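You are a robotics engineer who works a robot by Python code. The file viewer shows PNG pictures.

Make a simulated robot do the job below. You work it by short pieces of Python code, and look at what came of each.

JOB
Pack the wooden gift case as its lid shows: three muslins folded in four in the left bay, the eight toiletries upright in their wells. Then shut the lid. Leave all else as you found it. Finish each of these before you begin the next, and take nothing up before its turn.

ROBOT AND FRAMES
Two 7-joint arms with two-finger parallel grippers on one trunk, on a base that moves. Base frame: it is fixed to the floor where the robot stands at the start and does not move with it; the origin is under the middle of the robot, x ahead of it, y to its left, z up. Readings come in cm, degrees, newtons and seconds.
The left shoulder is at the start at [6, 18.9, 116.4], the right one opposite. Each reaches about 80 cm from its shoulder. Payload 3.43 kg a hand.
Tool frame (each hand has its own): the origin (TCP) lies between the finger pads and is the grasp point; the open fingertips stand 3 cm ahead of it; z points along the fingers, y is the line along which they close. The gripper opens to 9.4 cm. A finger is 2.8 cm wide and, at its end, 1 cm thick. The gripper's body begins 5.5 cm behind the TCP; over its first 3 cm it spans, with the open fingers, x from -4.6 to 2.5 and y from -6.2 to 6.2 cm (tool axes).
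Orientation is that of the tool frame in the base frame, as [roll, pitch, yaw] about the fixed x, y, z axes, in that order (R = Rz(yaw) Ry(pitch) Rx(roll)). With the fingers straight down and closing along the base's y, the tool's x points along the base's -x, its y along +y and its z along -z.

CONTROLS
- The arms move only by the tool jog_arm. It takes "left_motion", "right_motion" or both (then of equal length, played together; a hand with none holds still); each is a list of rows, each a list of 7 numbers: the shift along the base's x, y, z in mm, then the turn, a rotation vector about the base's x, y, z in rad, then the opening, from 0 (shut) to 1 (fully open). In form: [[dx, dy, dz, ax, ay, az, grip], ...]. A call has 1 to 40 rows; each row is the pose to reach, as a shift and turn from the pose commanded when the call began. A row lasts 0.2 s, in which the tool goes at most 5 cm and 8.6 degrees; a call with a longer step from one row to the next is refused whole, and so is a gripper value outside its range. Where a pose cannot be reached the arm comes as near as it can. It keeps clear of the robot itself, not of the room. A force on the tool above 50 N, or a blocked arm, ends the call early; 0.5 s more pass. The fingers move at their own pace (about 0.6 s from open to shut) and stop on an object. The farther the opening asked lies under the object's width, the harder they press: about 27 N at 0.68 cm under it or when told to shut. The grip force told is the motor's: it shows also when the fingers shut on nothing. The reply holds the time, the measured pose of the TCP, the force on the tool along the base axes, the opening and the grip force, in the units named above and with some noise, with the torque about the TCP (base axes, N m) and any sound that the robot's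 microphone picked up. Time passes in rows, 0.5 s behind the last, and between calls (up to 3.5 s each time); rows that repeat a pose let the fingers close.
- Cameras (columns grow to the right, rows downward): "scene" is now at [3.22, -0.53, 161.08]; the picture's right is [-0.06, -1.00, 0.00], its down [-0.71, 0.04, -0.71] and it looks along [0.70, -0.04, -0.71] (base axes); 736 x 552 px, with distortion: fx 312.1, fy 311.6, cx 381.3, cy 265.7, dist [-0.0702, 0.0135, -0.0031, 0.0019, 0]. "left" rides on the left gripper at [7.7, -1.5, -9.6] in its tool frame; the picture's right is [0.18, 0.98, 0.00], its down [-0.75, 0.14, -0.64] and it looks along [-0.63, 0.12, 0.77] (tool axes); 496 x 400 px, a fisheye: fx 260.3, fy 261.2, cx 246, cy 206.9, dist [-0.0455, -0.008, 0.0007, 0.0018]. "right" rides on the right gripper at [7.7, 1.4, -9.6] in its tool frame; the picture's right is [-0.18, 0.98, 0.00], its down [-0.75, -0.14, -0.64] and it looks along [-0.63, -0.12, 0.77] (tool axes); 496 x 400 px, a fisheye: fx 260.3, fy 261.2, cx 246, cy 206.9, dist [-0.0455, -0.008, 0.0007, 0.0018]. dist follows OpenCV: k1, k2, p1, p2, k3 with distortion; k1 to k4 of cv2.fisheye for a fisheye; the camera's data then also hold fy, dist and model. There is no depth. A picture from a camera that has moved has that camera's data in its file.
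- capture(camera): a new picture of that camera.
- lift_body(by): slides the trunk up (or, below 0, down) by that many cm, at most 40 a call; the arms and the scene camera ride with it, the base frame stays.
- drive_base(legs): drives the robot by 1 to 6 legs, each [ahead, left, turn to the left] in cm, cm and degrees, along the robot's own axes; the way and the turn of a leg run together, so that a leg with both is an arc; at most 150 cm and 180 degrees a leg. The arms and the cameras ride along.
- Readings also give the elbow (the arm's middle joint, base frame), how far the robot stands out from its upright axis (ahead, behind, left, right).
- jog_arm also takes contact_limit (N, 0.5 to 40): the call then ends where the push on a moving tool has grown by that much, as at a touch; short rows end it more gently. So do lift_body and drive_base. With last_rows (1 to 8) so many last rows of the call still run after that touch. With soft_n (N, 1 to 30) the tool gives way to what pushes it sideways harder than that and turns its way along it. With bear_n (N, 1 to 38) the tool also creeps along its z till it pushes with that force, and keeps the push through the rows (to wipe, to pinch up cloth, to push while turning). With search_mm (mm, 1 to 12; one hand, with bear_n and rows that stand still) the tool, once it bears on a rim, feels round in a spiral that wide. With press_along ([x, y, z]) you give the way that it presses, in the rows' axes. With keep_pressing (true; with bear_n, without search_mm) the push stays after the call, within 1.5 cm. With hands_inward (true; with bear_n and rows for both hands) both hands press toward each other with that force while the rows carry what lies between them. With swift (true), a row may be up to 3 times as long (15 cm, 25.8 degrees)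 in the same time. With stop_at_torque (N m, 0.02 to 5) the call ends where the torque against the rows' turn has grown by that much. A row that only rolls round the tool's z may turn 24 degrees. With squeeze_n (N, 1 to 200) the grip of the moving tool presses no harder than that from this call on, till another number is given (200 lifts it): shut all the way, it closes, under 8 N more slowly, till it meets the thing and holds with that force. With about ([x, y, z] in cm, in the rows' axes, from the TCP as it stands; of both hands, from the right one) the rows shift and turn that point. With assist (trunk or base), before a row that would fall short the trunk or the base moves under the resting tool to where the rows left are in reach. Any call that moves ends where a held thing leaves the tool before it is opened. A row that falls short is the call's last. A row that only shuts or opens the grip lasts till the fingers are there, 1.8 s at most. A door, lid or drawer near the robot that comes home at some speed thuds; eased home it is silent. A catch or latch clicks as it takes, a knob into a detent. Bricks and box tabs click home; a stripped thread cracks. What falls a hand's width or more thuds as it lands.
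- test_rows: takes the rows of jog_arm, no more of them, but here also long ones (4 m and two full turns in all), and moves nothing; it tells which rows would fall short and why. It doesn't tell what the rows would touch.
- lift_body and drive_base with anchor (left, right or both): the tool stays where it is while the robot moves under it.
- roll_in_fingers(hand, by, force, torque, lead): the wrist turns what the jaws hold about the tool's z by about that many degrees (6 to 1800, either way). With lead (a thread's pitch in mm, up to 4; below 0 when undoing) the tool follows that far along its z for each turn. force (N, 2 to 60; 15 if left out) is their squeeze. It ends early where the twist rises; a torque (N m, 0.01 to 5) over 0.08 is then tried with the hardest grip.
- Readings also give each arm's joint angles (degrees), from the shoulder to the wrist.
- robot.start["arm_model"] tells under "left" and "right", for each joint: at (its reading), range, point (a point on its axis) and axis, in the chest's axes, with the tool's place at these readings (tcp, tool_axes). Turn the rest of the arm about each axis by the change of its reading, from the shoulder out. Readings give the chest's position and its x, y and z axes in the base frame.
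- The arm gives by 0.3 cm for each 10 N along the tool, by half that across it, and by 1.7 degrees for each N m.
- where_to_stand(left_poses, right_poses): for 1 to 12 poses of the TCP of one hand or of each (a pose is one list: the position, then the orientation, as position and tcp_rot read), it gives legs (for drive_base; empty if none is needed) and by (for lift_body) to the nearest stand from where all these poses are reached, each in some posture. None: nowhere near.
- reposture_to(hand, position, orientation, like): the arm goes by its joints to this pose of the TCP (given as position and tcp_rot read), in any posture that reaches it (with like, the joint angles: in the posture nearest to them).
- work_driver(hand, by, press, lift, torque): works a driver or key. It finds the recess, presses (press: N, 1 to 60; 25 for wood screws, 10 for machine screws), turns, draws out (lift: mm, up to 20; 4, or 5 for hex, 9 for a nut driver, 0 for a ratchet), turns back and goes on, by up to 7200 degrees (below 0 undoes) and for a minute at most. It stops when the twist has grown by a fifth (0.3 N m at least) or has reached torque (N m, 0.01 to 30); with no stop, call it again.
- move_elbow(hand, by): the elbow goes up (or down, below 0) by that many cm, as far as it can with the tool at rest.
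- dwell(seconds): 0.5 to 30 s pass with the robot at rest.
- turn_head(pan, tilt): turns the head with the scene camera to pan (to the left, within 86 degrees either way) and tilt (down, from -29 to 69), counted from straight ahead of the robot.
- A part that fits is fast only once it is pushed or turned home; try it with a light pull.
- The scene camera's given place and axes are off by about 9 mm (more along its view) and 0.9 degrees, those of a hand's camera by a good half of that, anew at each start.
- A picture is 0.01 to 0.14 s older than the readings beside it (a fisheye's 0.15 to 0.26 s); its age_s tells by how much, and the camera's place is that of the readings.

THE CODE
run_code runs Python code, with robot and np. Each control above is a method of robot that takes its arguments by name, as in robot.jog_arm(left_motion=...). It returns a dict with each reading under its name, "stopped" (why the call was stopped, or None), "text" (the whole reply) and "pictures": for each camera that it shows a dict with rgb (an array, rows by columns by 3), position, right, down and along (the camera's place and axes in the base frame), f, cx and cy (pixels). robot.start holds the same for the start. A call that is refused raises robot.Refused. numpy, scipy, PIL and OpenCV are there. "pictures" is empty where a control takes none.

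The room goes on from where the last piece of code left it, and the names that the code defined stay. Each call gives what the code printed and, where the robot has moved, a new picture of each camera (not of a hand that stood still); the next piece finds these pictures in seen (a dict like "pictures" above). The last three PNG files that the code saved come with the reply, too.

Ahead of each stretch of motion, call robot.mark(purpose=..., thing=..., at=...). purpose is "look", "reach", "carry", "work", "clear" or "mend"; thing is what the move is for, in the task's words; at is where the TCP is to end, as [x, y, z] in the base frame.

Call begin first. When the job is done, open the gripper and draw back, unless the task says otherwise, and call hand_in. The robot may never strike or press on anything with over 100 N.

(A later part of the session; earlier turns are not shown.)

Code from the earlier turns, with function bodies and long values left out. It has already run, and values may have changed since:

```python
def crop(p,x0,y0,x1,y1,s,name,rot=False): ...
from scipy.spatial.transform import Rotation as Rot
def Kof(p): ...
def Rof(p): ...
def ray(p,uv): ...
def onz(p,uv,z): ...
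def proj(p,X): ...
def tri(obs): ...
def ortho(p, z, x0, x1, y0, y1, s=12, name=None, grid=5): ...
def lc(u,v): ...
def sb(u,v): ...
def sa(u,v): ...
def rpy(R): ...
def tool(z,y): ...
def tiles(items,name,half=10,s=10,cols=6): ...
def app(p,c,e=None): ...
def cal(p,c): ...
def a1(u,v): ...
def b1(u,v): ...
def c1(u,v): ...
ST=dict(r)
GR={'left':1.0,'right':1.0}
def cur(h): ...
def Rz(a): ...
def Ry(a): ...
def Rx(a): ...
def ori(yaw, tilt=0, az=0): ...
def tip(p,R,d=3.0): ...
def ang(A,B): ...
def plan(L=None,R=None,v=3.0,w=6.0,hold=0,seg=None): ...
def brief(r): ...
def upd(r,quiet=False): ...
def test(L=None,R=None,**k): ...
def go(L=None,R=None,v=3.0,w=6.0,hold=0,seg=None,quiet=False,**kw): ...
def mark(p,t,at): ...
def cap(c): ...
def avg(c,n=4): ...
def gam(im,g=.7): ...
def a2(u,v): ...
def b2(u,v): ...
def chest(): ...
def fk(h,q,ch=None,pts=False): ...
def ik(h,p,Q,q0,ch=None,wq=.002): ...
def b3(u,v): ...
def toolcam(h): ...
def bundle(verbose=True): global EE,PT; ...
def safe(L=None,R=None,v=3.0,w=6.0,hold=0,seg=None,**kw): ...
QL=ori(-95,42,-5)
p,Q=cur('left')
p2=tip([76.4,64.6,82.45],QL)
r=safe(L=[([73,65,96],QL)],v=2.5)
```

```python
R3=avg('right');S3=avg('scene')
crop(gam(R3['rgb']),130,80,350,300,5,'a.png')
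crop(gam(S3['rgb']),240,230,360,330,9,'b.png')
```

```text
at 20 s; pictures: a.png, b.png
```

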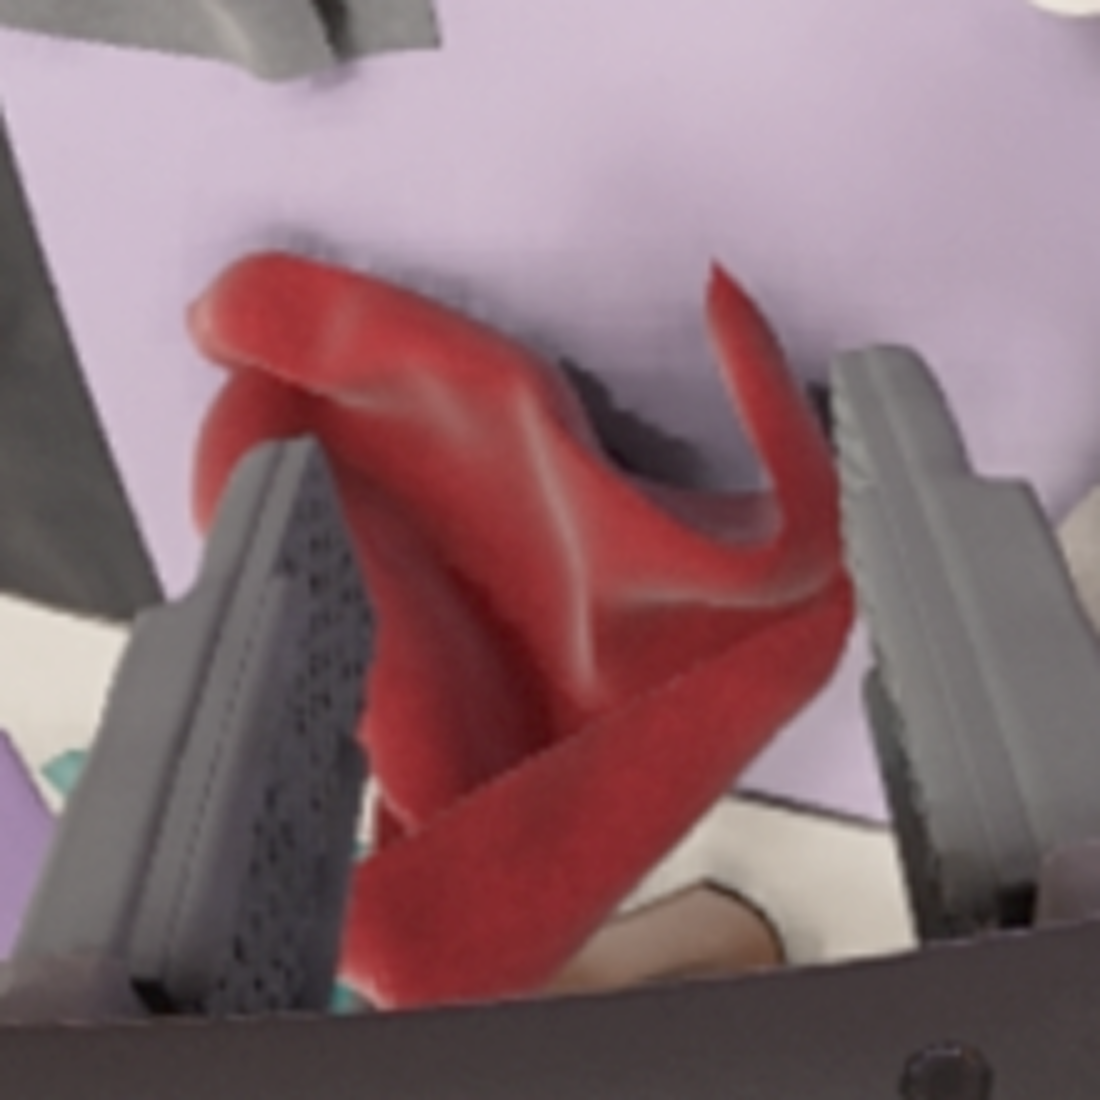

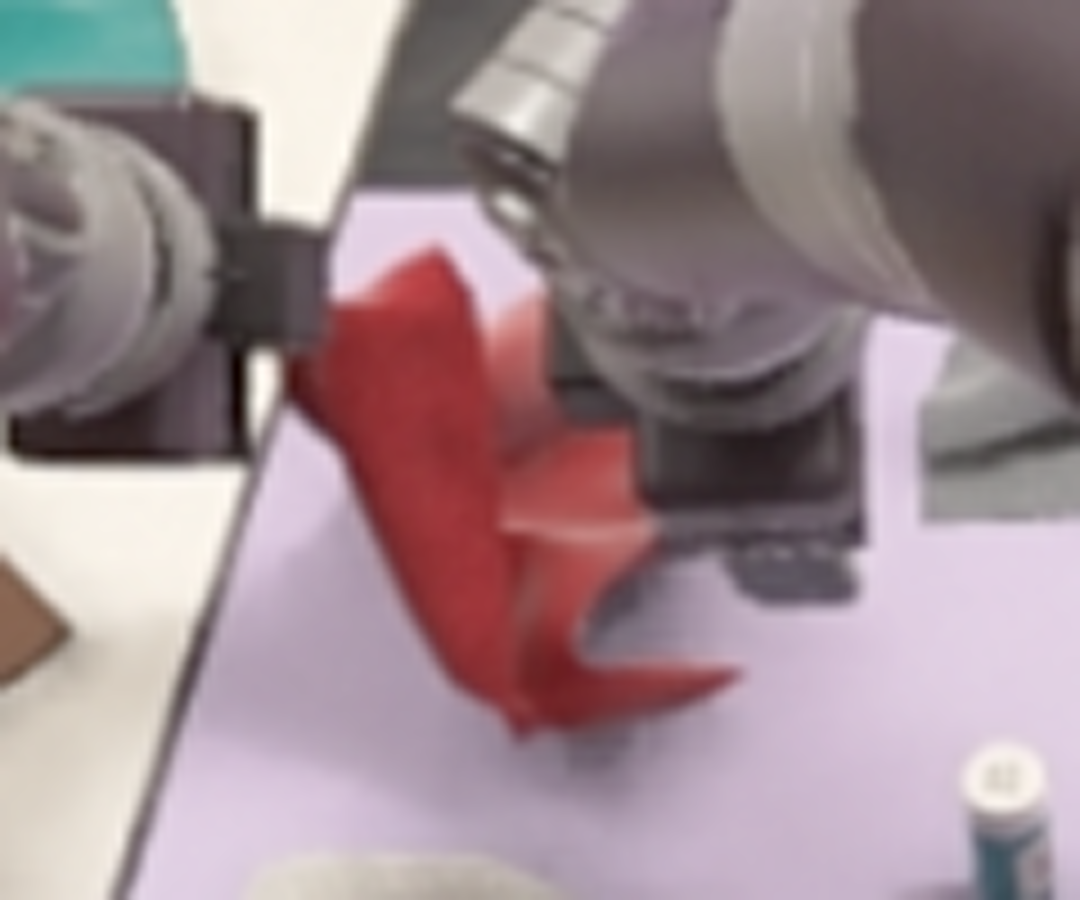

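```python
QL2=ori(-90,42,0);QR2=ori(60,50,60)
print(ik('right',np.array([61,41,101]),QR2,np.array(ST['right_joint angles'])),ik('left',np.array([69,63,124]),QL2,np.array(ST['left_joint angles'])))
test(L=[([69,63,124],QL2)],R=[([61,41,101],QR2,.7)],v=2.5)
for t in (30,40,50):
  for az in (40,50,60):
    print(t,az,ik('right',np.array([61,41,101]),ori(az,t,az),np.array(ST['right_joint angles'])),ik('right',np.array([67,53,101]),ori(az,t,az),np.array(ST['right_joint angles'])))
```

```text
(array([  -8.,   -9.,   65.,   74.,   72.,   40., -107.]), 0.0) (array([  4.,  -5.,  40.,  51.,   3.,  52., -94.]), 0.0)
13 rows: every row is in reach
30 40 (array([-18.,   8.,  27.,  95.,  28.,  24., -45.]), 0.0) (array([-30.,  33.,  12.,  75.,  10.,  31., -18.]), 0.0)
30 50 (array([-16.,   8.,  29.,  92.,  35.,  30., -62.]), 0.0) (array([-28.,  33.,  13.,  73.,  20.,  35., -36.]), 0.0)
30 60 (array([-14.,  11.,  28.,  89.,  38.,  36., -74.]), 0.0) (array([-26.,  35.,  13.,  70.,  26.,  40., -51.]), 0.0)
40 40 (array([-17., -12.,  60.,  80.,  47.,  21., -64.]), 0.0) (array([-29.,  24.,  24.,  77.,  26.,  17., -33.]), 0.0)
40 50 (array([-13.,  -7.,  56.,  80.,  54.,  29., -80.]), 0.0) (array([-27.,  22.,  31.,  70.,  39.,  24., -55.]), 0.0)
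40 60 (array([-11.,  -0.,  48.,  82.,  56.,  36., -92.]), 0.0) (array([-24.,  25.,  29.,  68.,  45.,  33., -70.]), 0.0)
50 40 (array([ -15.,  -18.,   69.,   81.,   86.,   19., -103.]), 0.01) (array([-29.,   3.,  67.,  50.,  42.,  13., -49.]), 0.0)
50 50 (array([ -11.,  -18.,   74.,   72.,   74.,   31., -100.]), 0.0) (array([-25.,   6.,  66.,  48.,  56.,  23., -71.]), 0.0)
50 60 (array([  -8.,   -9.,   65.,   74.,   72.,   40., -107.]), 0.0) (array([-22.,  13.,  55.,  53.,  64.,  32., -86.]), 0.0)
at 20 s; pictures: scene
```

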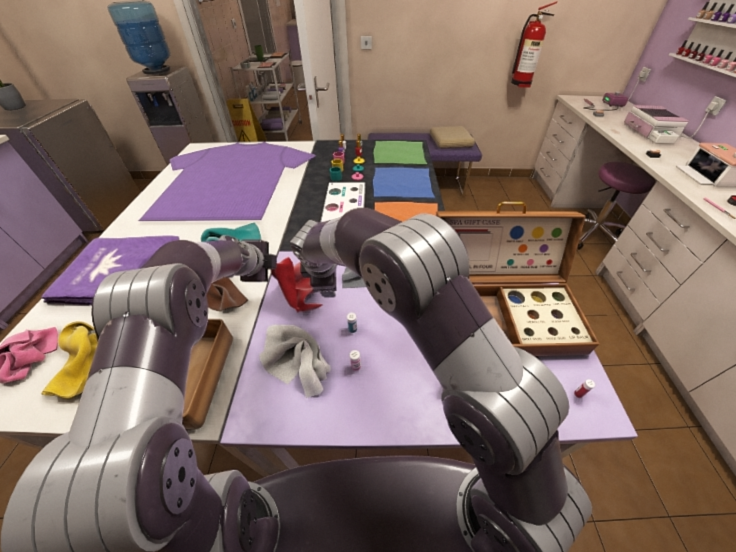

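```python
mark("work","red muslin",[69,63,124])
QR2=ori(55,50,55)
r=safe(L=[([69,63,124],QL2)],R=[([61,42,102],QR2,.7)],v=2.3)
```

```text
left [69.03, 62.93, 124.01] [138.2, 0.0, 90.0] F [0.3, 0.0, -0.8] w 0.21 12.2 q [3.9, -0.4, 27.0, 62.6, 3.1, 48.9, -94.5]
right [60.94, 42.07, 102.05] [180.0, 50.2, -125.2] F [-0.1, -0.2, -0.5] w 6.57 0.0 q [-10.9, -2.4, 46.6, 90.8, 83.3, 32.8, -114.0]
t 23.5 base [12.01, 41.62, -0.2] stopped None ["left joints allow a turn about the tool's z of: [70.0, -260.0]", "right joints allow a turn about the tool's z of: [300.0, -70.0]", 'stops so far: 1, the hardest at 50 N']
at 24 s; pictures: scene, right, left
```

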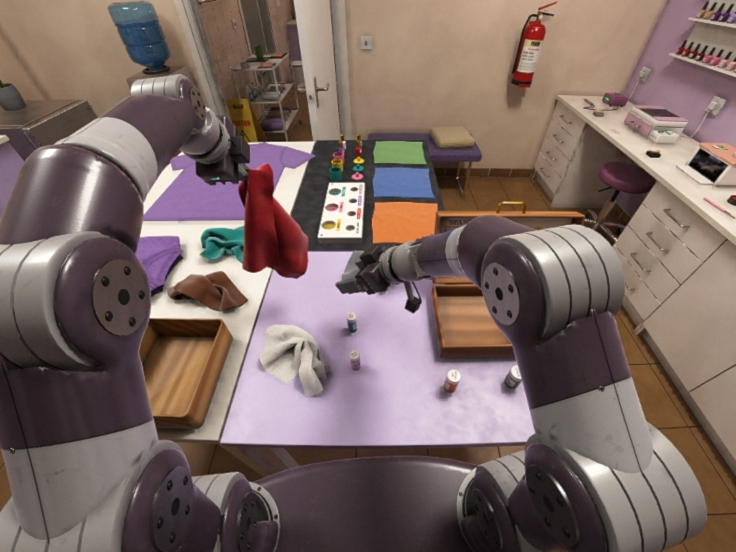

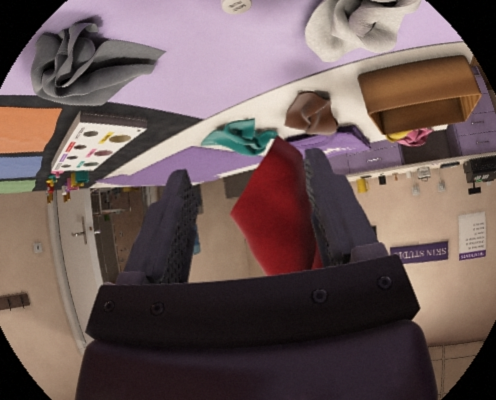

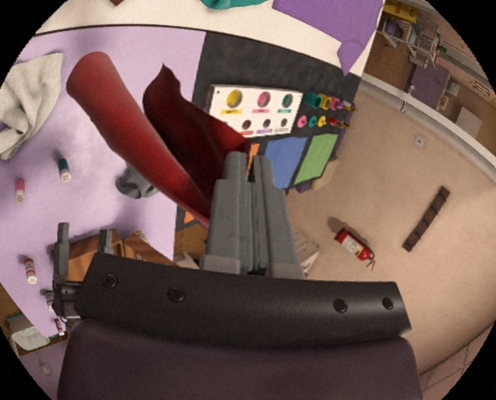

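```python
L4,R4,S4=avg('left'),avg('right'),avg('scene')
crop(gam(S4['rgb'],.6),220,150,330,290,8,'a.png')
crop(gam(R4['rgb'],.55),200,120,360,290,6,'b.png',True)
crop(gam(L4['rgb'],.5),50,40,280,250,5,'c.png')
```

```text
at 24 s; pictures: a.png, b.png, c.png
```

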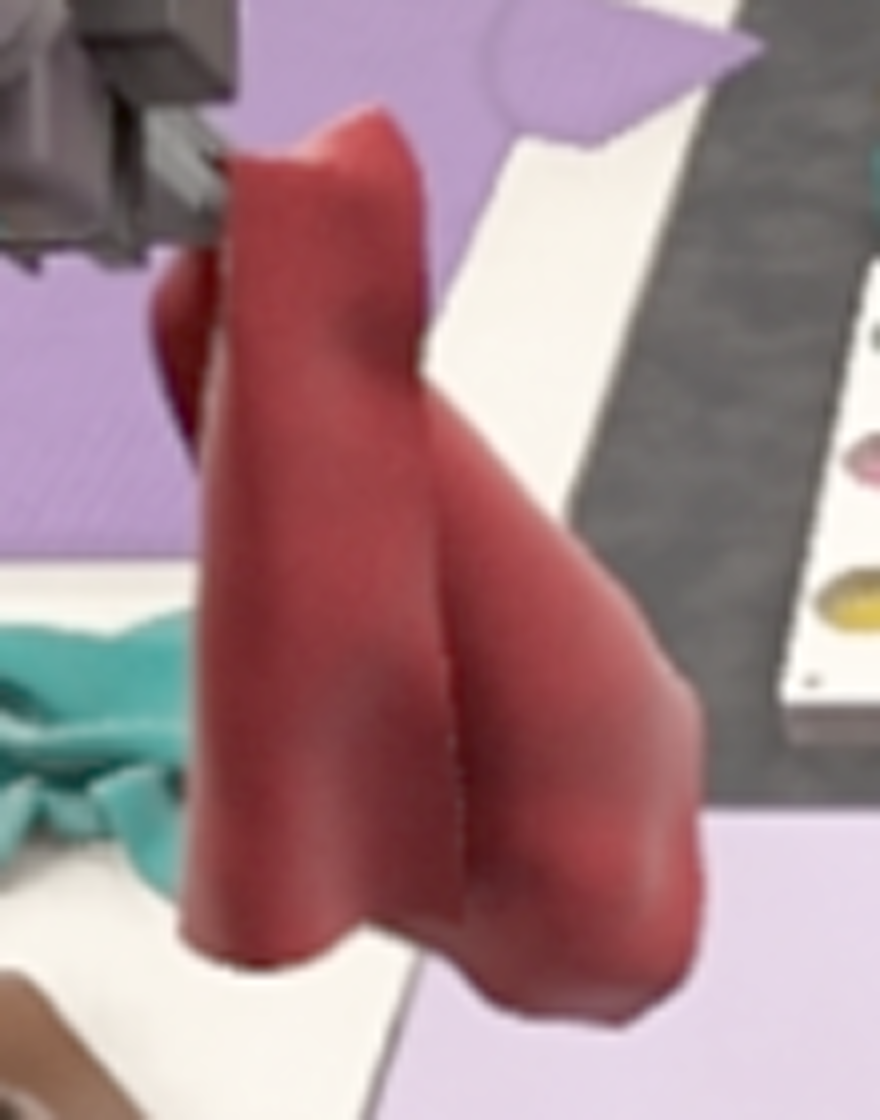

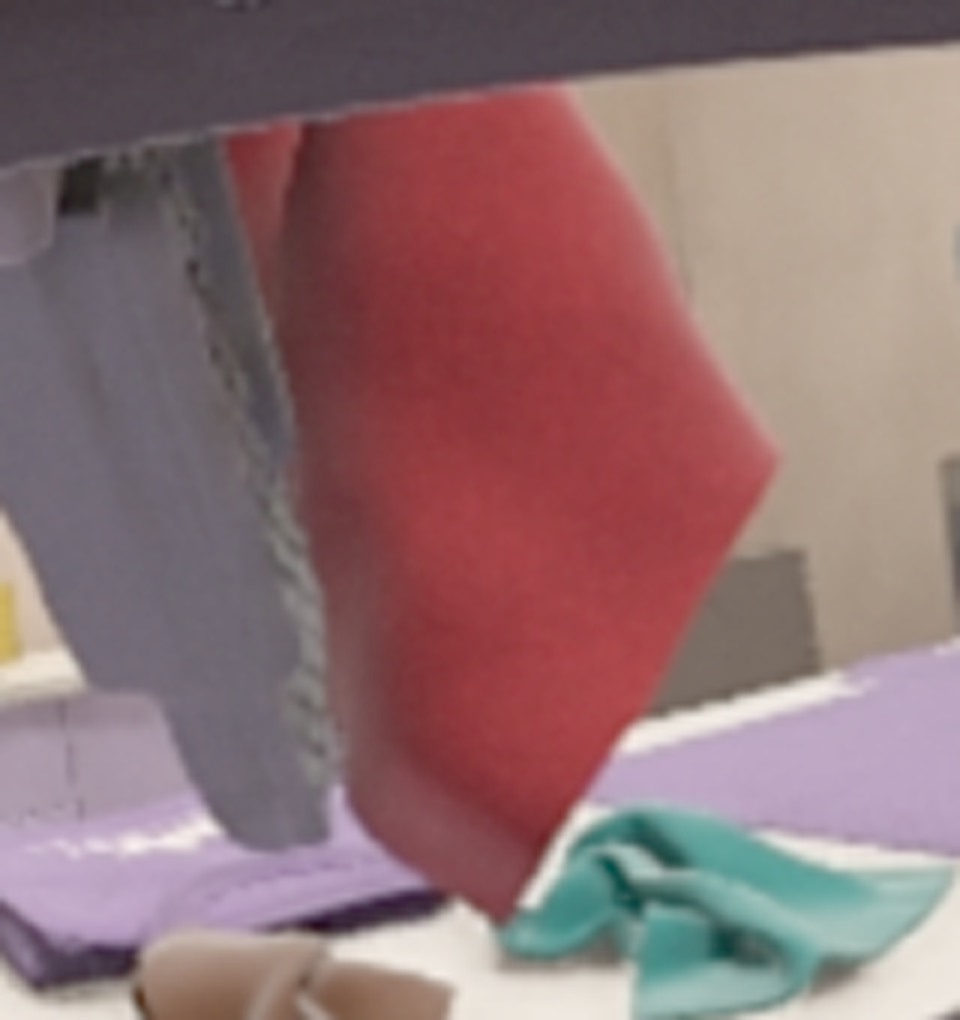

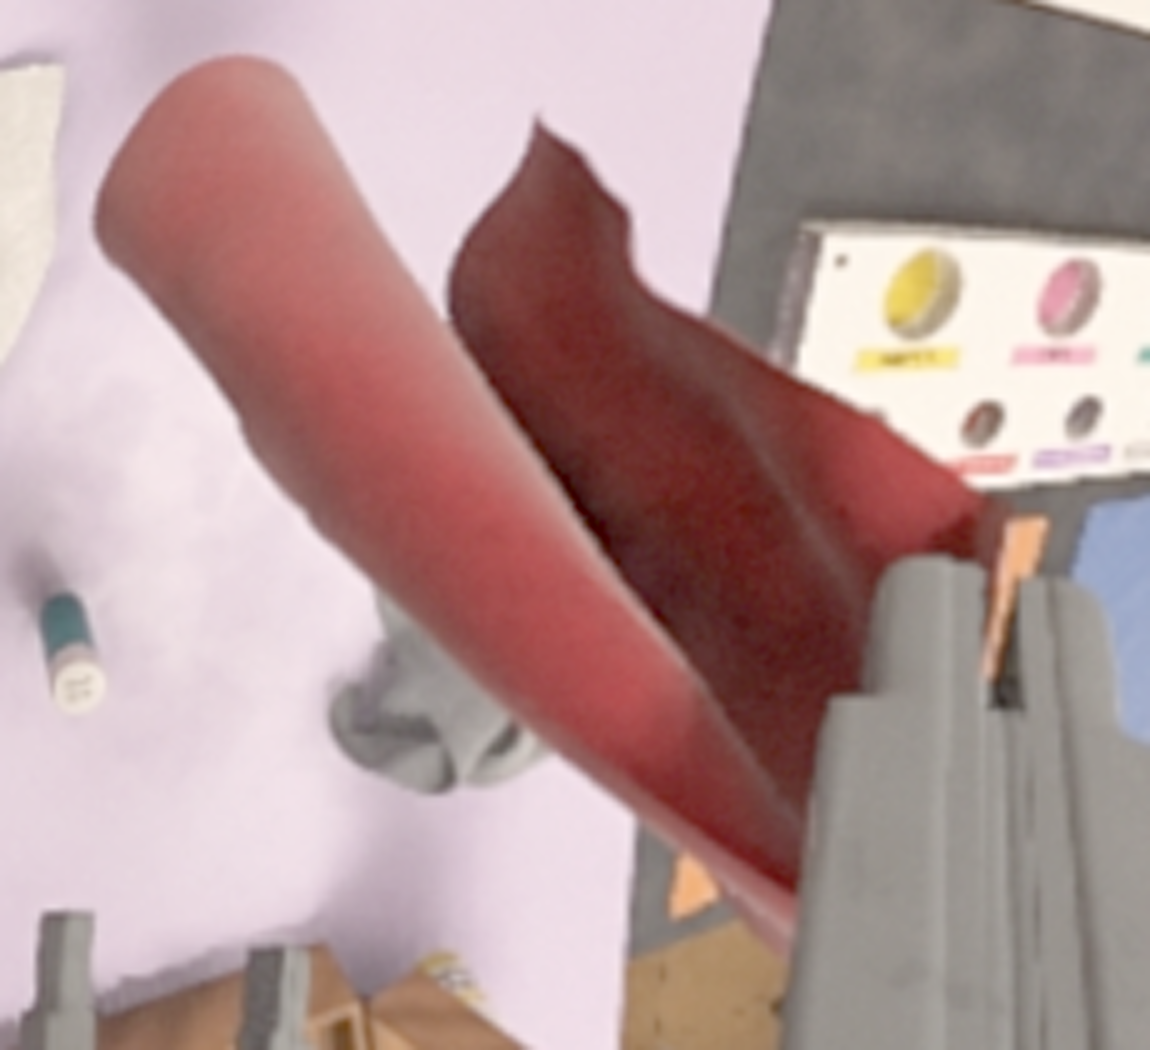

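```python
cL4,cR4,cS4=cal(L4,'L'),cal(R4,'R'),cal(S4,'S')
def un_crop(x0,y0,x1,y1,s,rot=False):
    return (lambda u,v:(x1-u/s-.5,y1-v/s-.5)) if rot else (lambda u,v:(x0+u/s-.5,y0+v/s-.5))
def to_crop(x0,y0,x1,y1,s,rot=False):
    return (lambda uv:np.round([(x1-.5-uv[0])*s,(y1-.5-uv[1])*s])) if rot else (lambda uv:np.round([(uv[0]+.5-x0)*s,(uv[1]+.5-y0)*s]))
cs,cr,cl=(220,150,330,290,8),(200,120,360,290,6,True),(50,40,280,250,5)
fs,fr,fl=un_crop(*cs),un_crop(*cr),un_crop(*cl);ts,tr,tl=to_crop(*cs),to_crop(*cr),to_crop(*cl)
def show(X): print(np.round(X,1),'S',ts(proj(cS4,X)),'R',tr(proj(cR4,X)),'L',tl(proj(cL4,X)))
X,e=tri([(cR4,fr(505,920)),(cL4,fl(540,118))]);print(e);show(X)
p,Q=cur('left');show(p+3*Q[:,2])
for nm,uv in (('S corner',(462,922)),('S peak',(375,105)),('S low',(620,1025)),('S tube',(250,970))):
    print(nm)
    d=ray(cS4,fs(*uv))[0]
    for x in (62,66,70,74,78): show(cS4['position']+d*(x-cS4['position'][0])/d[0])
print('R point')
d=ray(cR4,fr(780,460))[0]
for y in (50,54,58,62,66): show(cR4['position']+d*(y-cR4['position'][1])/d[1])
```

```text
[array([-12.9,   9.4]), array([-14.4,  -5.8])]
[76.2 65.  92.4] S [421. 908.] R [582. 864.] L [468.  89.]
[ 71.   62.9 121.8] S [178. 190.] R [ 315. -269.] L [979. 653.]
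S corner
[ 62.   58.4 105.5] S [462. 922.] R [ 73. 358.] L [ 62. 582.]
[ 66.   59.9 101.6] S [462. 922.] R [264. 557.] L [196. 402.]
[70.  61.4 97.7] S [462. 922.] R [425. 716.] L [313. 267.]
[74.  62.9 93.8] S [462. 922.] R [556. 840.] L [411. 167.]
[78.  64.4 89.9] S [462. 922.] R [661. 937.] L [492.  92.]
S peak
[ 62.   55.  128.2] S [375. 105.] R [ 130. -716.] L [ 632. 1776.]
[ 66.   56.2 126.2] S [375. 105.] R [ 264. -592.] L [ 803. 1456.]
[ 70.   57.4 124.2] S [375. 105.] R [ 391. -466.] L [ 965. 1138.]
[ 74.   58.6 122.2] S [375. 105.] R [ 508. -344.] L [1094.  871.]
[ 78.   59.8 120.2] S [375. 105.] R [ 612. -228.] L [1189.  667.]
S low
[ 62.   55.  101.3] S [ 620. 1025.] R [177. 596.] L [ 69. 627.]
[66.  56.3 97. ] S [ 620. 1025.] R [396. 807.] L [178. 473.]
[70.  57.5 92.7] S [ 620. 1025.] R [569. 961.] L [275. 353.]
[74.  58.7 88.5] S [ 620. 1025.] R [ 702. 1075.] L [357. 260.]
[78.  60.  84.2] S [ 620. 1025.] R [ 806. 1159.] L [428. 188.]
S tube
[ 62.   64.3 104.1] S [250. 970.] R [ -9. 471.] L [ 24. 286.]
[ 66.   66.3 100.1] S [250. 970.] R [153. 636.] L [181. 122.]
[70.  68.3 96.1] S [250. 970.] R [291. 769.] L [311.   8.]
[74.  70.4 92.1] S [250. 970.] R [407. 874.] L [415. -73.]
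[78.  72.4 88. ] S [250. 970.] R [503. 958.] L [ 500. -132.]
R point
[ 70.2  50.  102. ] S [817. 793.] R [780. 460.] L [386. 713.]
[ 74.3  54.  102. ] S [693. 709.] R [780. 460.] L [516. 545.]
[ 78.4  58.  102. ] S [578. 632.] R [780. 460.] L [659. 381.]
[ 82.5  62.  102.1] S [471. 559.] R [780. 460.] L [804. 229.]
[ 86.6  66.  102.1] S [372. 492.] R [780. 460.] L [945.  96.]
at 24 s; pictures: none, as the robot has not moved
```

```python
def qnow(h): return np.array(ST[h+'_joint angles'],float)
for yaw,t in ((-25,42),(-25,50),(-20,45)):
    print('L',yaw,t,ik('left',np.array([69,63,124.]),ori(-90+yaw,t,yaw),qnow('left')))
for t in (70,80,90):
  for az in (45,55,65):
    Q=ori(az,t,az)
    print(t,az,ik('right',tip([67,62,101],Q,12),Q,qnow('right')),ik('right',tip([67,62,101],Q,2),Q,qnow('right')))
cR3,cS3=cal(R3,'R'),cal(S3,'S')
f3r,f3s=un_crop(130,80,350,300,5),un_crop(240,230,360,330,9)
print(tri([(cR3,f3r(355,870)),(cS3,f3s(440,245))]),tri([(cR3,f3r(850,578)),(cS3,f3s(520,738))]),tri([(cR3,f3r(715,258)),(cS3,f3s(745,675))]))
```

```text
L -25 42 (array([  12.,   21.,  -11.,   82.,   29.,   55., -137.]), 0.19)
L -25 50 (array([  14.,   -3.,   36.,   59.,   37.,   52., -142.]), 0.0)
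L -20 45 (array([  11.,   -0.,   31.,   59.,   27.,   53., -130.]), 0.0)
70 45 (array([ -33.,  -15.,   71.,   78.,  152.,   26., -159.]), 0.0) (array([ -36.,   11.,   62.,   58.,  156.,   23., -161.]), 0.0)
70 55 (array([ -24.,   -8.,   65.,   78.,  123.,   36., -141.]), 0.0) (array([ -31.,   15.,   58.,   58.,  127.,   29., -140.]), 0.0)
70 65 (array([ -18.,    4.,   54.,   77.,  106.,   46., -133.]), 0.0) (array([ -27.,   23.,   48.,   60.,  111.,   39., -131.]), 0.0)
80 45 (array([ -32.,   -5.,   65.,   88.,  163.,   49., -171.]), 0.0) (array([ -35.,   14.,   63.,   61.,  164.,   39., -169.]), 0.01)
80 55 (array([ -23.,   -3.,   68.,   80.,  138.,   51., -156.]), 0.0) (array([ -30.,   19.,   58.,   62.,  142.,   43., -155.]), 0.0)
80 65 (array([ -16.,   -2.,   77.,   60.,  114.,   55., -140.]), 0.0) (array([ -26.,   24.,   52.,   59.,  124.,   49., -144.]), 0.0)
90 45 (array([ -32.,  -14.,   95.,   63.,  164.,   55., -171.]), 0.44) (array([ -35.,   10.,   94.,   24.,  164.,   40., -168.]), 0.02)
90 55 (array([ -23.,  -10.,   95.,   55.,  140.,   55., -156.]), 1.24) (array([ -30.,   21.,   64.,   55.,  148.,   55., -161.]), 0.0)
90 65 (array([ -18.,   -4.,   95.,   41.,  121.,   55., -141.]), 2.97) (array([ -26.,   22.,   74.,   35.,  129.,   55., -144.]), 0.0)
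(array([75.05, 60.18, 93.9 ]), [array([-10.5,   3.3]), array([-0.1,  4.3])]) (array([66.57, 59.  , 83.18]), [array([ 0.8, -0.7]), array([-0.2, -0.4])]) (array([69.9 , 52.56, 81.04]), [array([-0.7,  0.8]), array([0.3, 0.3])])
at 24 s; pictures: none, as the robot has not moved
```

```python
QL3=ori(-112,47,-22);QR3=ori(60,74,60)
pr=tip([66.5,61.5,101],QR3,13)
mark("reach","red muslin",pr)
r=safe(L=[([69,63,124],QL3)],R=[(pr,QR3,.55)],v=2.3,w=4)
L5,R5,S5=avg('left'),avg('right'),avg('scene')
cs,cr,cl=(220,150,330,290,8),(160,90,370,290,5,True),(30,20,280,250,4)
crop(gam(S5['rgb'],.6),*cs,'a.png');crop(gam(R5['rgb'],.55),*cr[:5],'b.png',True);crop(gam(L5['rgb'],.5),*cl,'c.png')
```

```text
left [68.94, 63.08, 124.01] [132.6, 0.0, 67.9] F [0.4, 0.0, -0.2] w 0.21 11.6 q [12.7, -1.4, 30.8, 62.0, 32.1, 51.4, -136.3]
right [60.22, 50.73, 104.59] [-179.6, 73.7, -119.6] F [-0.2, 0.1, 0.5] w 5.19 0.0 q [-18.8, -6.8, 65.6, 79.3, 118.6, 46.6, -142.6]
t 26.1 base [12.01, 41.62, -0.2] stopped None ["left joints allow a turn about the tool's z of: [40.0, -310.0]", "right joints allow a turn about the tool's z of: [330.0, -40.0]", 'stops so far: 1, the hardest at 50 N']
at 26 s; pictures: scene, right, left, a.png, b.png, c.png
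```

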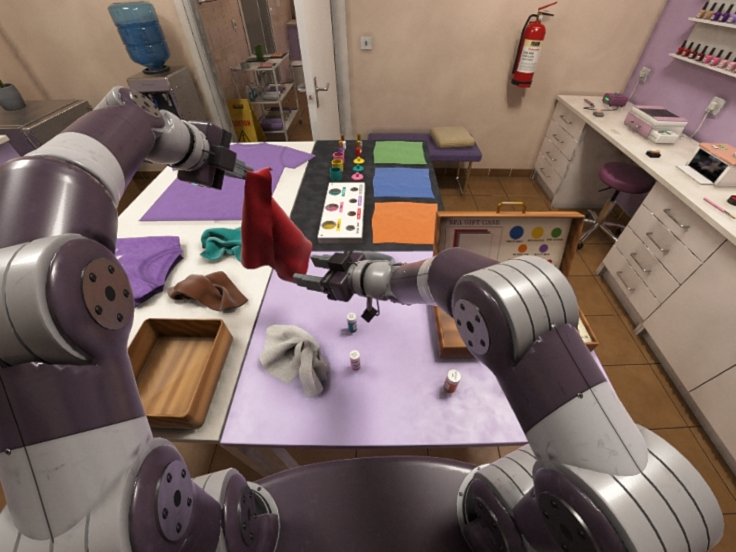

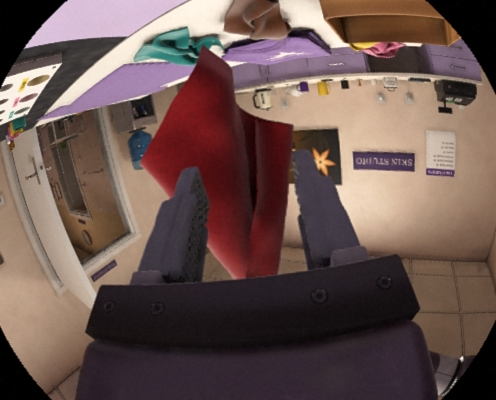

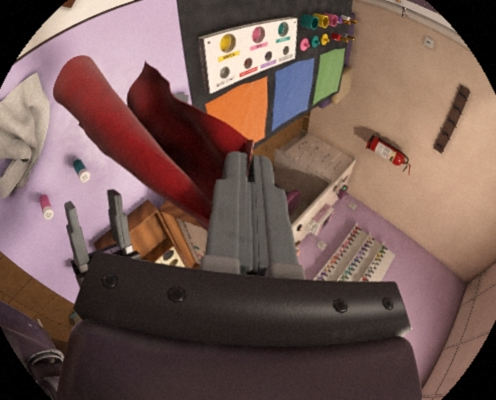

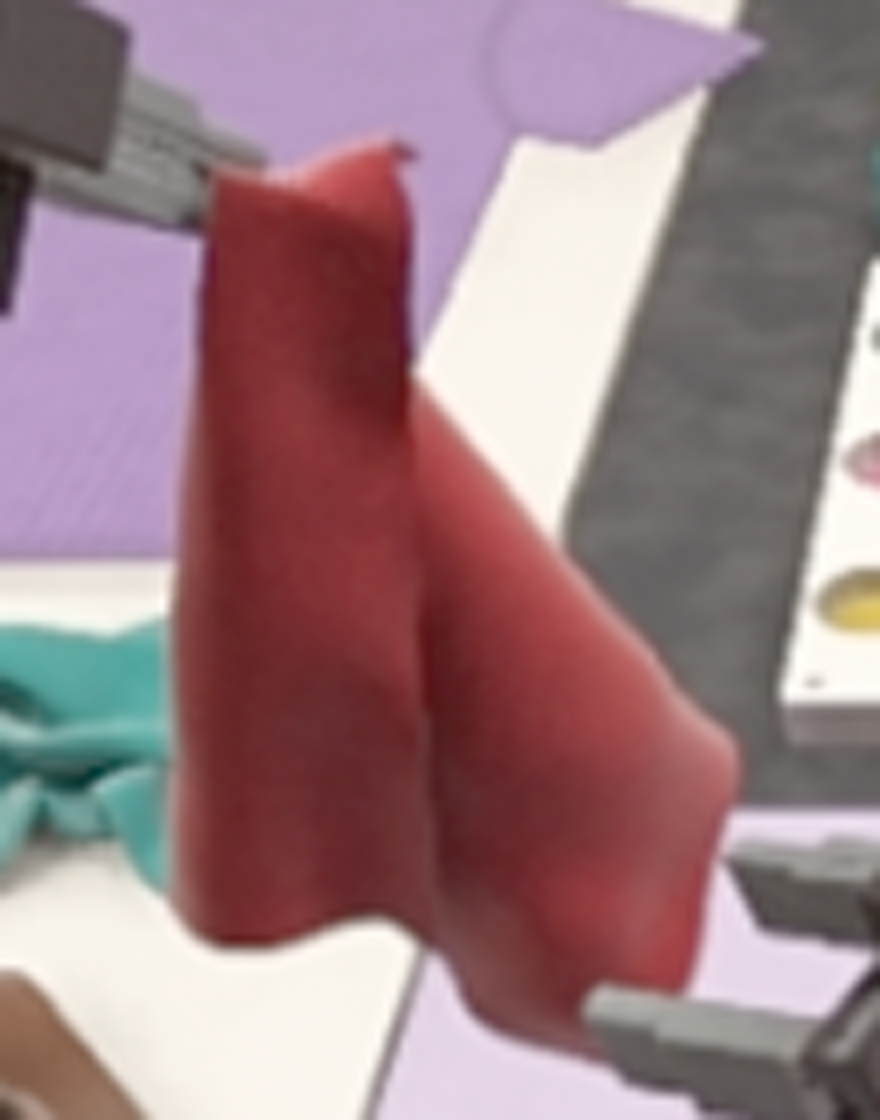

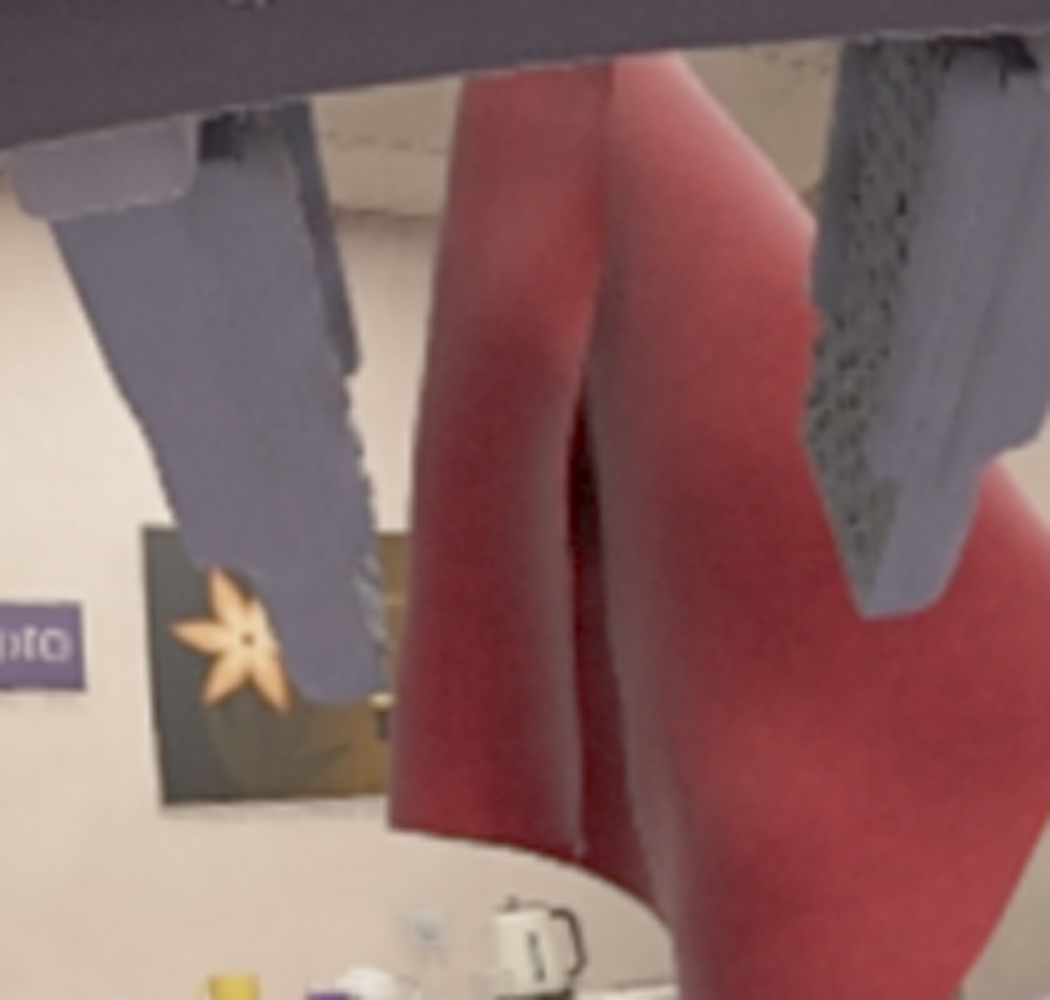

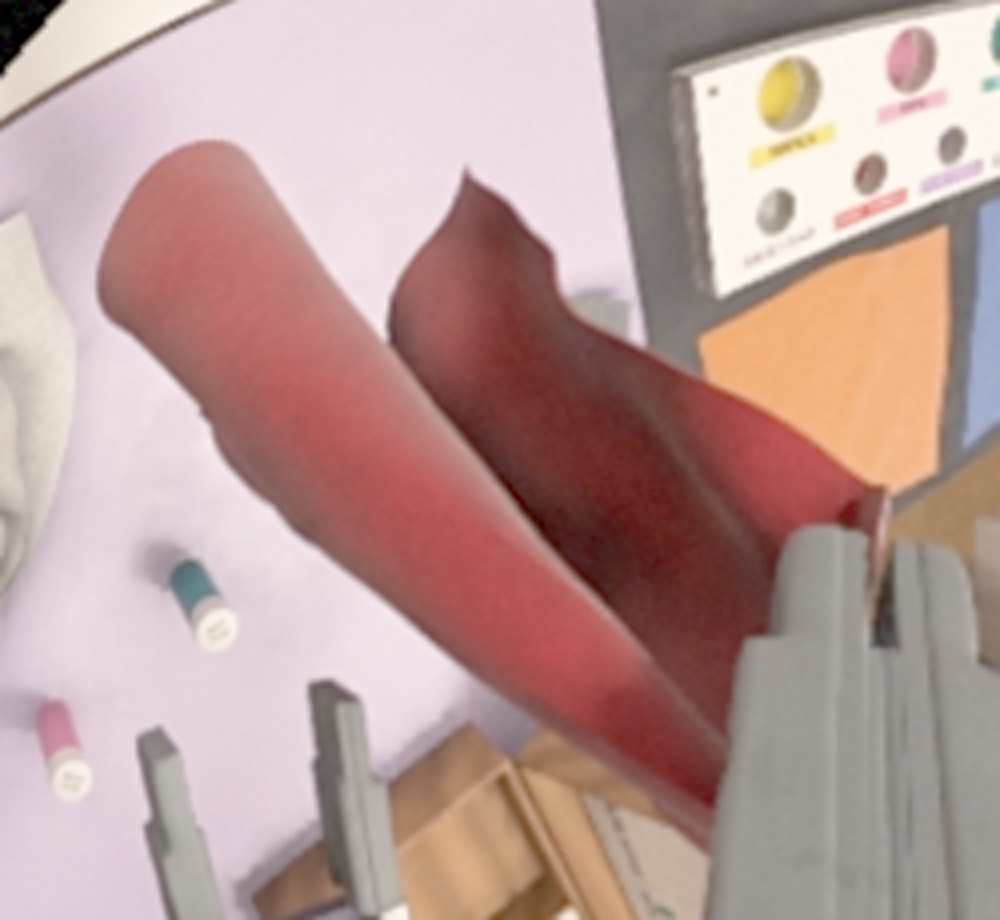

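```python
cL4,cR4,cS4=cal(L5,'L'),cal(R5,'R'),cal(S5,'S')
fs,fr,fl=un_crop(*cs),un_crop(*cr),un_crop(*cl);ts,tr,tl=to_crop(*cs),to_crop(*cr),to_crop(*cl)
B,e=tri([(cR4,fr(582,856)),(cL4,fl(203,412))]);print(e);show(B)
p,Q=cur('right');print('B in right tool',Q.T@(B-p))
def along(c,uv,ax,vals):
    d=ray(c,uv)[0]
    for x in vals: show(c['position']+d*(x-c['position'][ax])/d[ax])
print('tube left');along(cR4,fr(388,826),1,(62,64,66,68))
print('bottom edge mid');along(cR4,fr(500,840),1,(61,62,63,64,66))
print('lobe front');along(cR4,fr(630,760),1,(56,58,60,62))
print('edge up');along(cR4,fr(566,520),1,(58,59,60,61,62))
print('lowest');along(cR4,(205,47),1,(53,55,57,59))
print('L corner');along(cL4,fl(466,168),2,(94,97,100,103))
```

```text
[array([-3. ,  1.4]), array([-2.3,  0. ])]
[ 65.8  61.  101.1] S [426. 942.] R [597. 849.] L [194. 412.]
B in right tool [ 0.04335772  0.32109089 12.21320272]
tube left
[ 62.3  62.  102. ] S [ 362. 1013.] R [388. 826.] L [ 88. 475.]
[ 63.2  64.  102.2] S [292. 987.] R [388. 826.] L [ 81. 402.]
[ 64.1  66.  102.5] S [224. 961.] R [388. 826.] L [ 76. 325.]
[ 65.   68.  102.7] S [156. 936.] R [388. 826.] L [ 75. 244.]
bottom edge mid
[ 63.9  61.  101.5] S [413. 982.] R [500. 840.] L [144. 459.]
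[ 64.4  62.  101.6] S [379. 967.] R [500. 840.] L [144. 421.]
[ 65.   63.  101.7] S [346. 952.] R [500. 840.] L [145. 383.]
[ 65.5  64.  101.8] S [313. 938.] R [500. 840.] L [147. 343.]
[ 66.6  66.  102. ] S [248. 909.] R [500. 840.] L [153. 262.]
lobe front
[ 63.3  56.  101.9] S [588. 977.] R [630. 760.] L [211. 595.]
[ 64.7  58.  102.2] S [519. 936.] R [630. 760.] L [219. 524.]
[ 66.1  60.  102.5] S [452. 897.] R [630. 760.] L [229. 447.]
[ 67.5  62.  102.8] S [387. 857.] R [630. 760.] L [244. 365.]
edge up
[ 64.3  58.  106.2] S [485. 842.] R [566. 520.] L [247. 592.]
[ 65.   59.  106.6] S [448. 816.] R [566. 520.] L [254. 555.]
[ 65.7  60.  107. ] S [411. 790.] R [566. 520.] L [262. 517.]
[ 66.4  61.  107.4] S [374. 763.] R [566. 520.] L [272. 476.]
[ 67.   62.  107.8] S [337. 737.] R [566. 520.] L [283. 432.]
lowest
[62.7 53.  95.8] S [ 730. 1133.] R [ 823. 1212.] L [192. 589.]
[64.3 55.  95.1] S [ 670. 1108.] R [ 823. 1212.] L [197. 515.]
[65.9 57.  94.5] S [ 613. 1085.] R [ 823. 1212.] L [204. 440.]
[67.6 59.  93.8] S [ 558. 1062.] R [ 823. 1212.] L [213. 365.]
L corner
[79.1 60.5 94. ] S [556. 809.] R [1128. 1042.] L [466. 168.]
[77.8 61.5 97. ] S [500. 769.] R [1042.  946.] L [466. 168.]
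[ 76.6  62.6 100. ] S [440. 726.] R [952. 845.] L [466. 168.]
[ 75.4  63.7 103. ] S [375. 679.] R [860. 741.] L [466. 168.]
at 26 s; pictures: none, as the robot has not moved
```

```python
def intool(c,p,Q):
    q=dict(c);q['position']=Q.T@(c['position']-p)
    for k in ('right','down','along'): q[k]=Q.T@c[k]
    return q
def E2R(e): return Rot.from_euler('xyz',e,degrees=True).as_matrix()
o=[(intool(cal(S3,'S'),np.array([72.97,65.05,95.98]),E2R([138,.3,84.8])),f3s(440,245)),
   (intool(cal(S4,'S'),np.array([69.03,62.93,124.01]),E2R([138.2,0,90])),fs(375,105)),
   (intool(cal(S5,'S'),*cur('left')),fs(392,140))]
X,e=tri(o);p,Q=cur('left');print(X,e,p+Q@X)
X,e=tri(o[1:]);print(X,e,p+Q@X)
along(cS4,fs(392,140),0,(66,68,70,72))
along(cS4,fs(215,172),0,(66,68,70,72))
c,C=chest()
for dz in (0,8):
 for t in (45,55,65):
  for az in (50,65):
    Q=ori(az,t,az)
    print(dz,t,az,ik('right',tip([69,57,123],Q,10),Q,qnow('right'),(c+[0,0,dz],C)),ik('right',tip([69,57,123],Q,1),Q,qnow('right'),(c+[0,0,dz],C)))
```

```text
[-4.88  1.67  2.8 ] [array([ 0.3, -0.4]), array([0.1, 0.5]), array([-0.5, -0.1])] [ 70.06099976  57.35783758 123.34402942]
[-4.87  1.74  2.9 ] [array([0.2, 0.4]), array([-0.2, -0.4])] [ 70.17686365  57.32158311 123.32786862]
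[ 66.   56.  125.4] S [392. 140.] R [ 543. -273.] L [ 834. 1133.]
[ 68.   56.6 124.4] S [392. 140.] R [ 606. -206.] L [ 869. 1001.]
[ 70.   57.3 123.3] S [392. 140.] R [ 667. -140.] L [903. 870.]
[ 72.   57.9 122.3] S [392. 140.] R [725. -75.] L [935. 745.]
[ 66.   60.  124.8] S [215. 172.] R [ 467. -149.] L [ 773. 1040.]
[ 68.   60.8 123.8] S [215. 172.] R [525. -83.] L [815. 868.]
[ 70.   61.6 122.8] S [215. 172.] R [581. -18.] L [857. 702.]
[ 72.   62.3 121.7] S [215. 172.] R [634.  45.] L [895. 550.]
0 45 50 (array([-26.,  26., -12.,  69.,  21.,  55., -29.]), 1.41) (array([-29.,  34.,  -1.,  50.,  19.,  55., -26.]), 0.02)
0 45 65 (array([-21.,  27., -12.,  72.,  34.,  55., -52.]), 4.5) (array([-26.,  39., -12.,  61.,  33.,  55., -49.]), 2.31)
0 55 50 (array([-23.,   3.,  25.,  58.,  31.,  46., -39.]), 0.0) (array([-28.,  18.,  22.,  51.,  29.,  40., -37.]), 0.0)
0 55 65 (array([-17.,  26., -12.,  76.,  47.,  55., -63.]), 1.33) (array([-23.,  26.,  17.,  44.,  43.,  55., -56.]), 0.0)
0 65 50 (array([-22.,  -3.,  26.,  76.,  55.,  32., -64.]), 0.0) (array([-27.,  15.,  20.,  66.,  54.,  27., -62.]), 0.01)
0 65 65 (array([-13.,   6.,  28.,  60.,  62.,  54., -76.]), 0.0) (array([-21.,  20.,  23.,  53.,  61.,  46., -73.]), 0.0)
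8 45 50 (array([-26.,   7.,  28.,  56.,  23.,  49., -34.]), 0.0) (array([-29.,  22.,  25.,  51.,  23.,  42., -33.]), 0.0)
8 45 65 (array([-20.,  31., -12.,  76.,  37.,  55., -59.]), 0.89) (array([-25.,  29.,  21.,  45.,  35.,  54., -54.]), 0.0)
8 55 50 (array([-23.,   1.,  28.,  74.,  44.,  33., -55.]), 0.0) (array([-28.,  18.,  23.,  66.,  44.,  27., -55.]), 0.01)
8 55 65 (array([-16.,   9.,  29.,  61.,  52.,  52., -72.]), 0.0) (array([-23.,  23.,  25.,  55.,  53.,  44., -71.]), 0.0)
8 65 50 (array([-22.,  -3.,  31.,  85.,  81.,  26., -93.]), 0.0) (array([-27.,  15.,  27.,  73.,  84.,  21., -94.]), 0.0)
8 65 65 (array([-13.,   4.,  36.,  69.,  72.,  49., -93.]), 0.0) (array([-21.,  19.,  31.,  61.,  74.,  41., -92.]), 0.0)
at 26 s; pictures: none, as the robot has not moved
```

```python
QR4=ori(62,62,62)
pr=tip([69.8,57.6,122.3],QR4,10)
mark("reach","red muslin",pr)
r=safe(R=[([61,47.5,114],ori(61,68,61),.5),(pr,QR4,.45)],v=2.8)
R6,S6=avg('right'),avg('scene')
cs,cr=(220,130,330,230,9),(160,90,370,290,5,True)
crop(gam(S6['rgb'],.6),*cs,'a.png');crop(gam(R6['rgb'],.55),*cr[:5],'b.png',True)
```

```text
left [68.98, 63.05, 123.98] [132.7, 0.0, 67.9] F [0.1, 0.0, -0.4] w 0.21 11.8 q [12.7, -3.2, 35.1, 58.9, 31.8, 51.8, -135.9]
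right [65.74, 49.77, 126.89] [179.6, 62.1, -118.2] F [-0.3, 0.0, -0.1] w 4.29 0.0 q [-15.8, 10.6, 17.6, 66.6, 57.3, 50.1, -71.3]
t 28.8 base [12.01, 41.62, -0.2] stopped None ["right joints allow a turn about the tool's z of: [240.0, -110.0]", 'stops so far: 1, the hardest at 50 N']
at 29 s; pictures: scene, right, a.png, b.png
```

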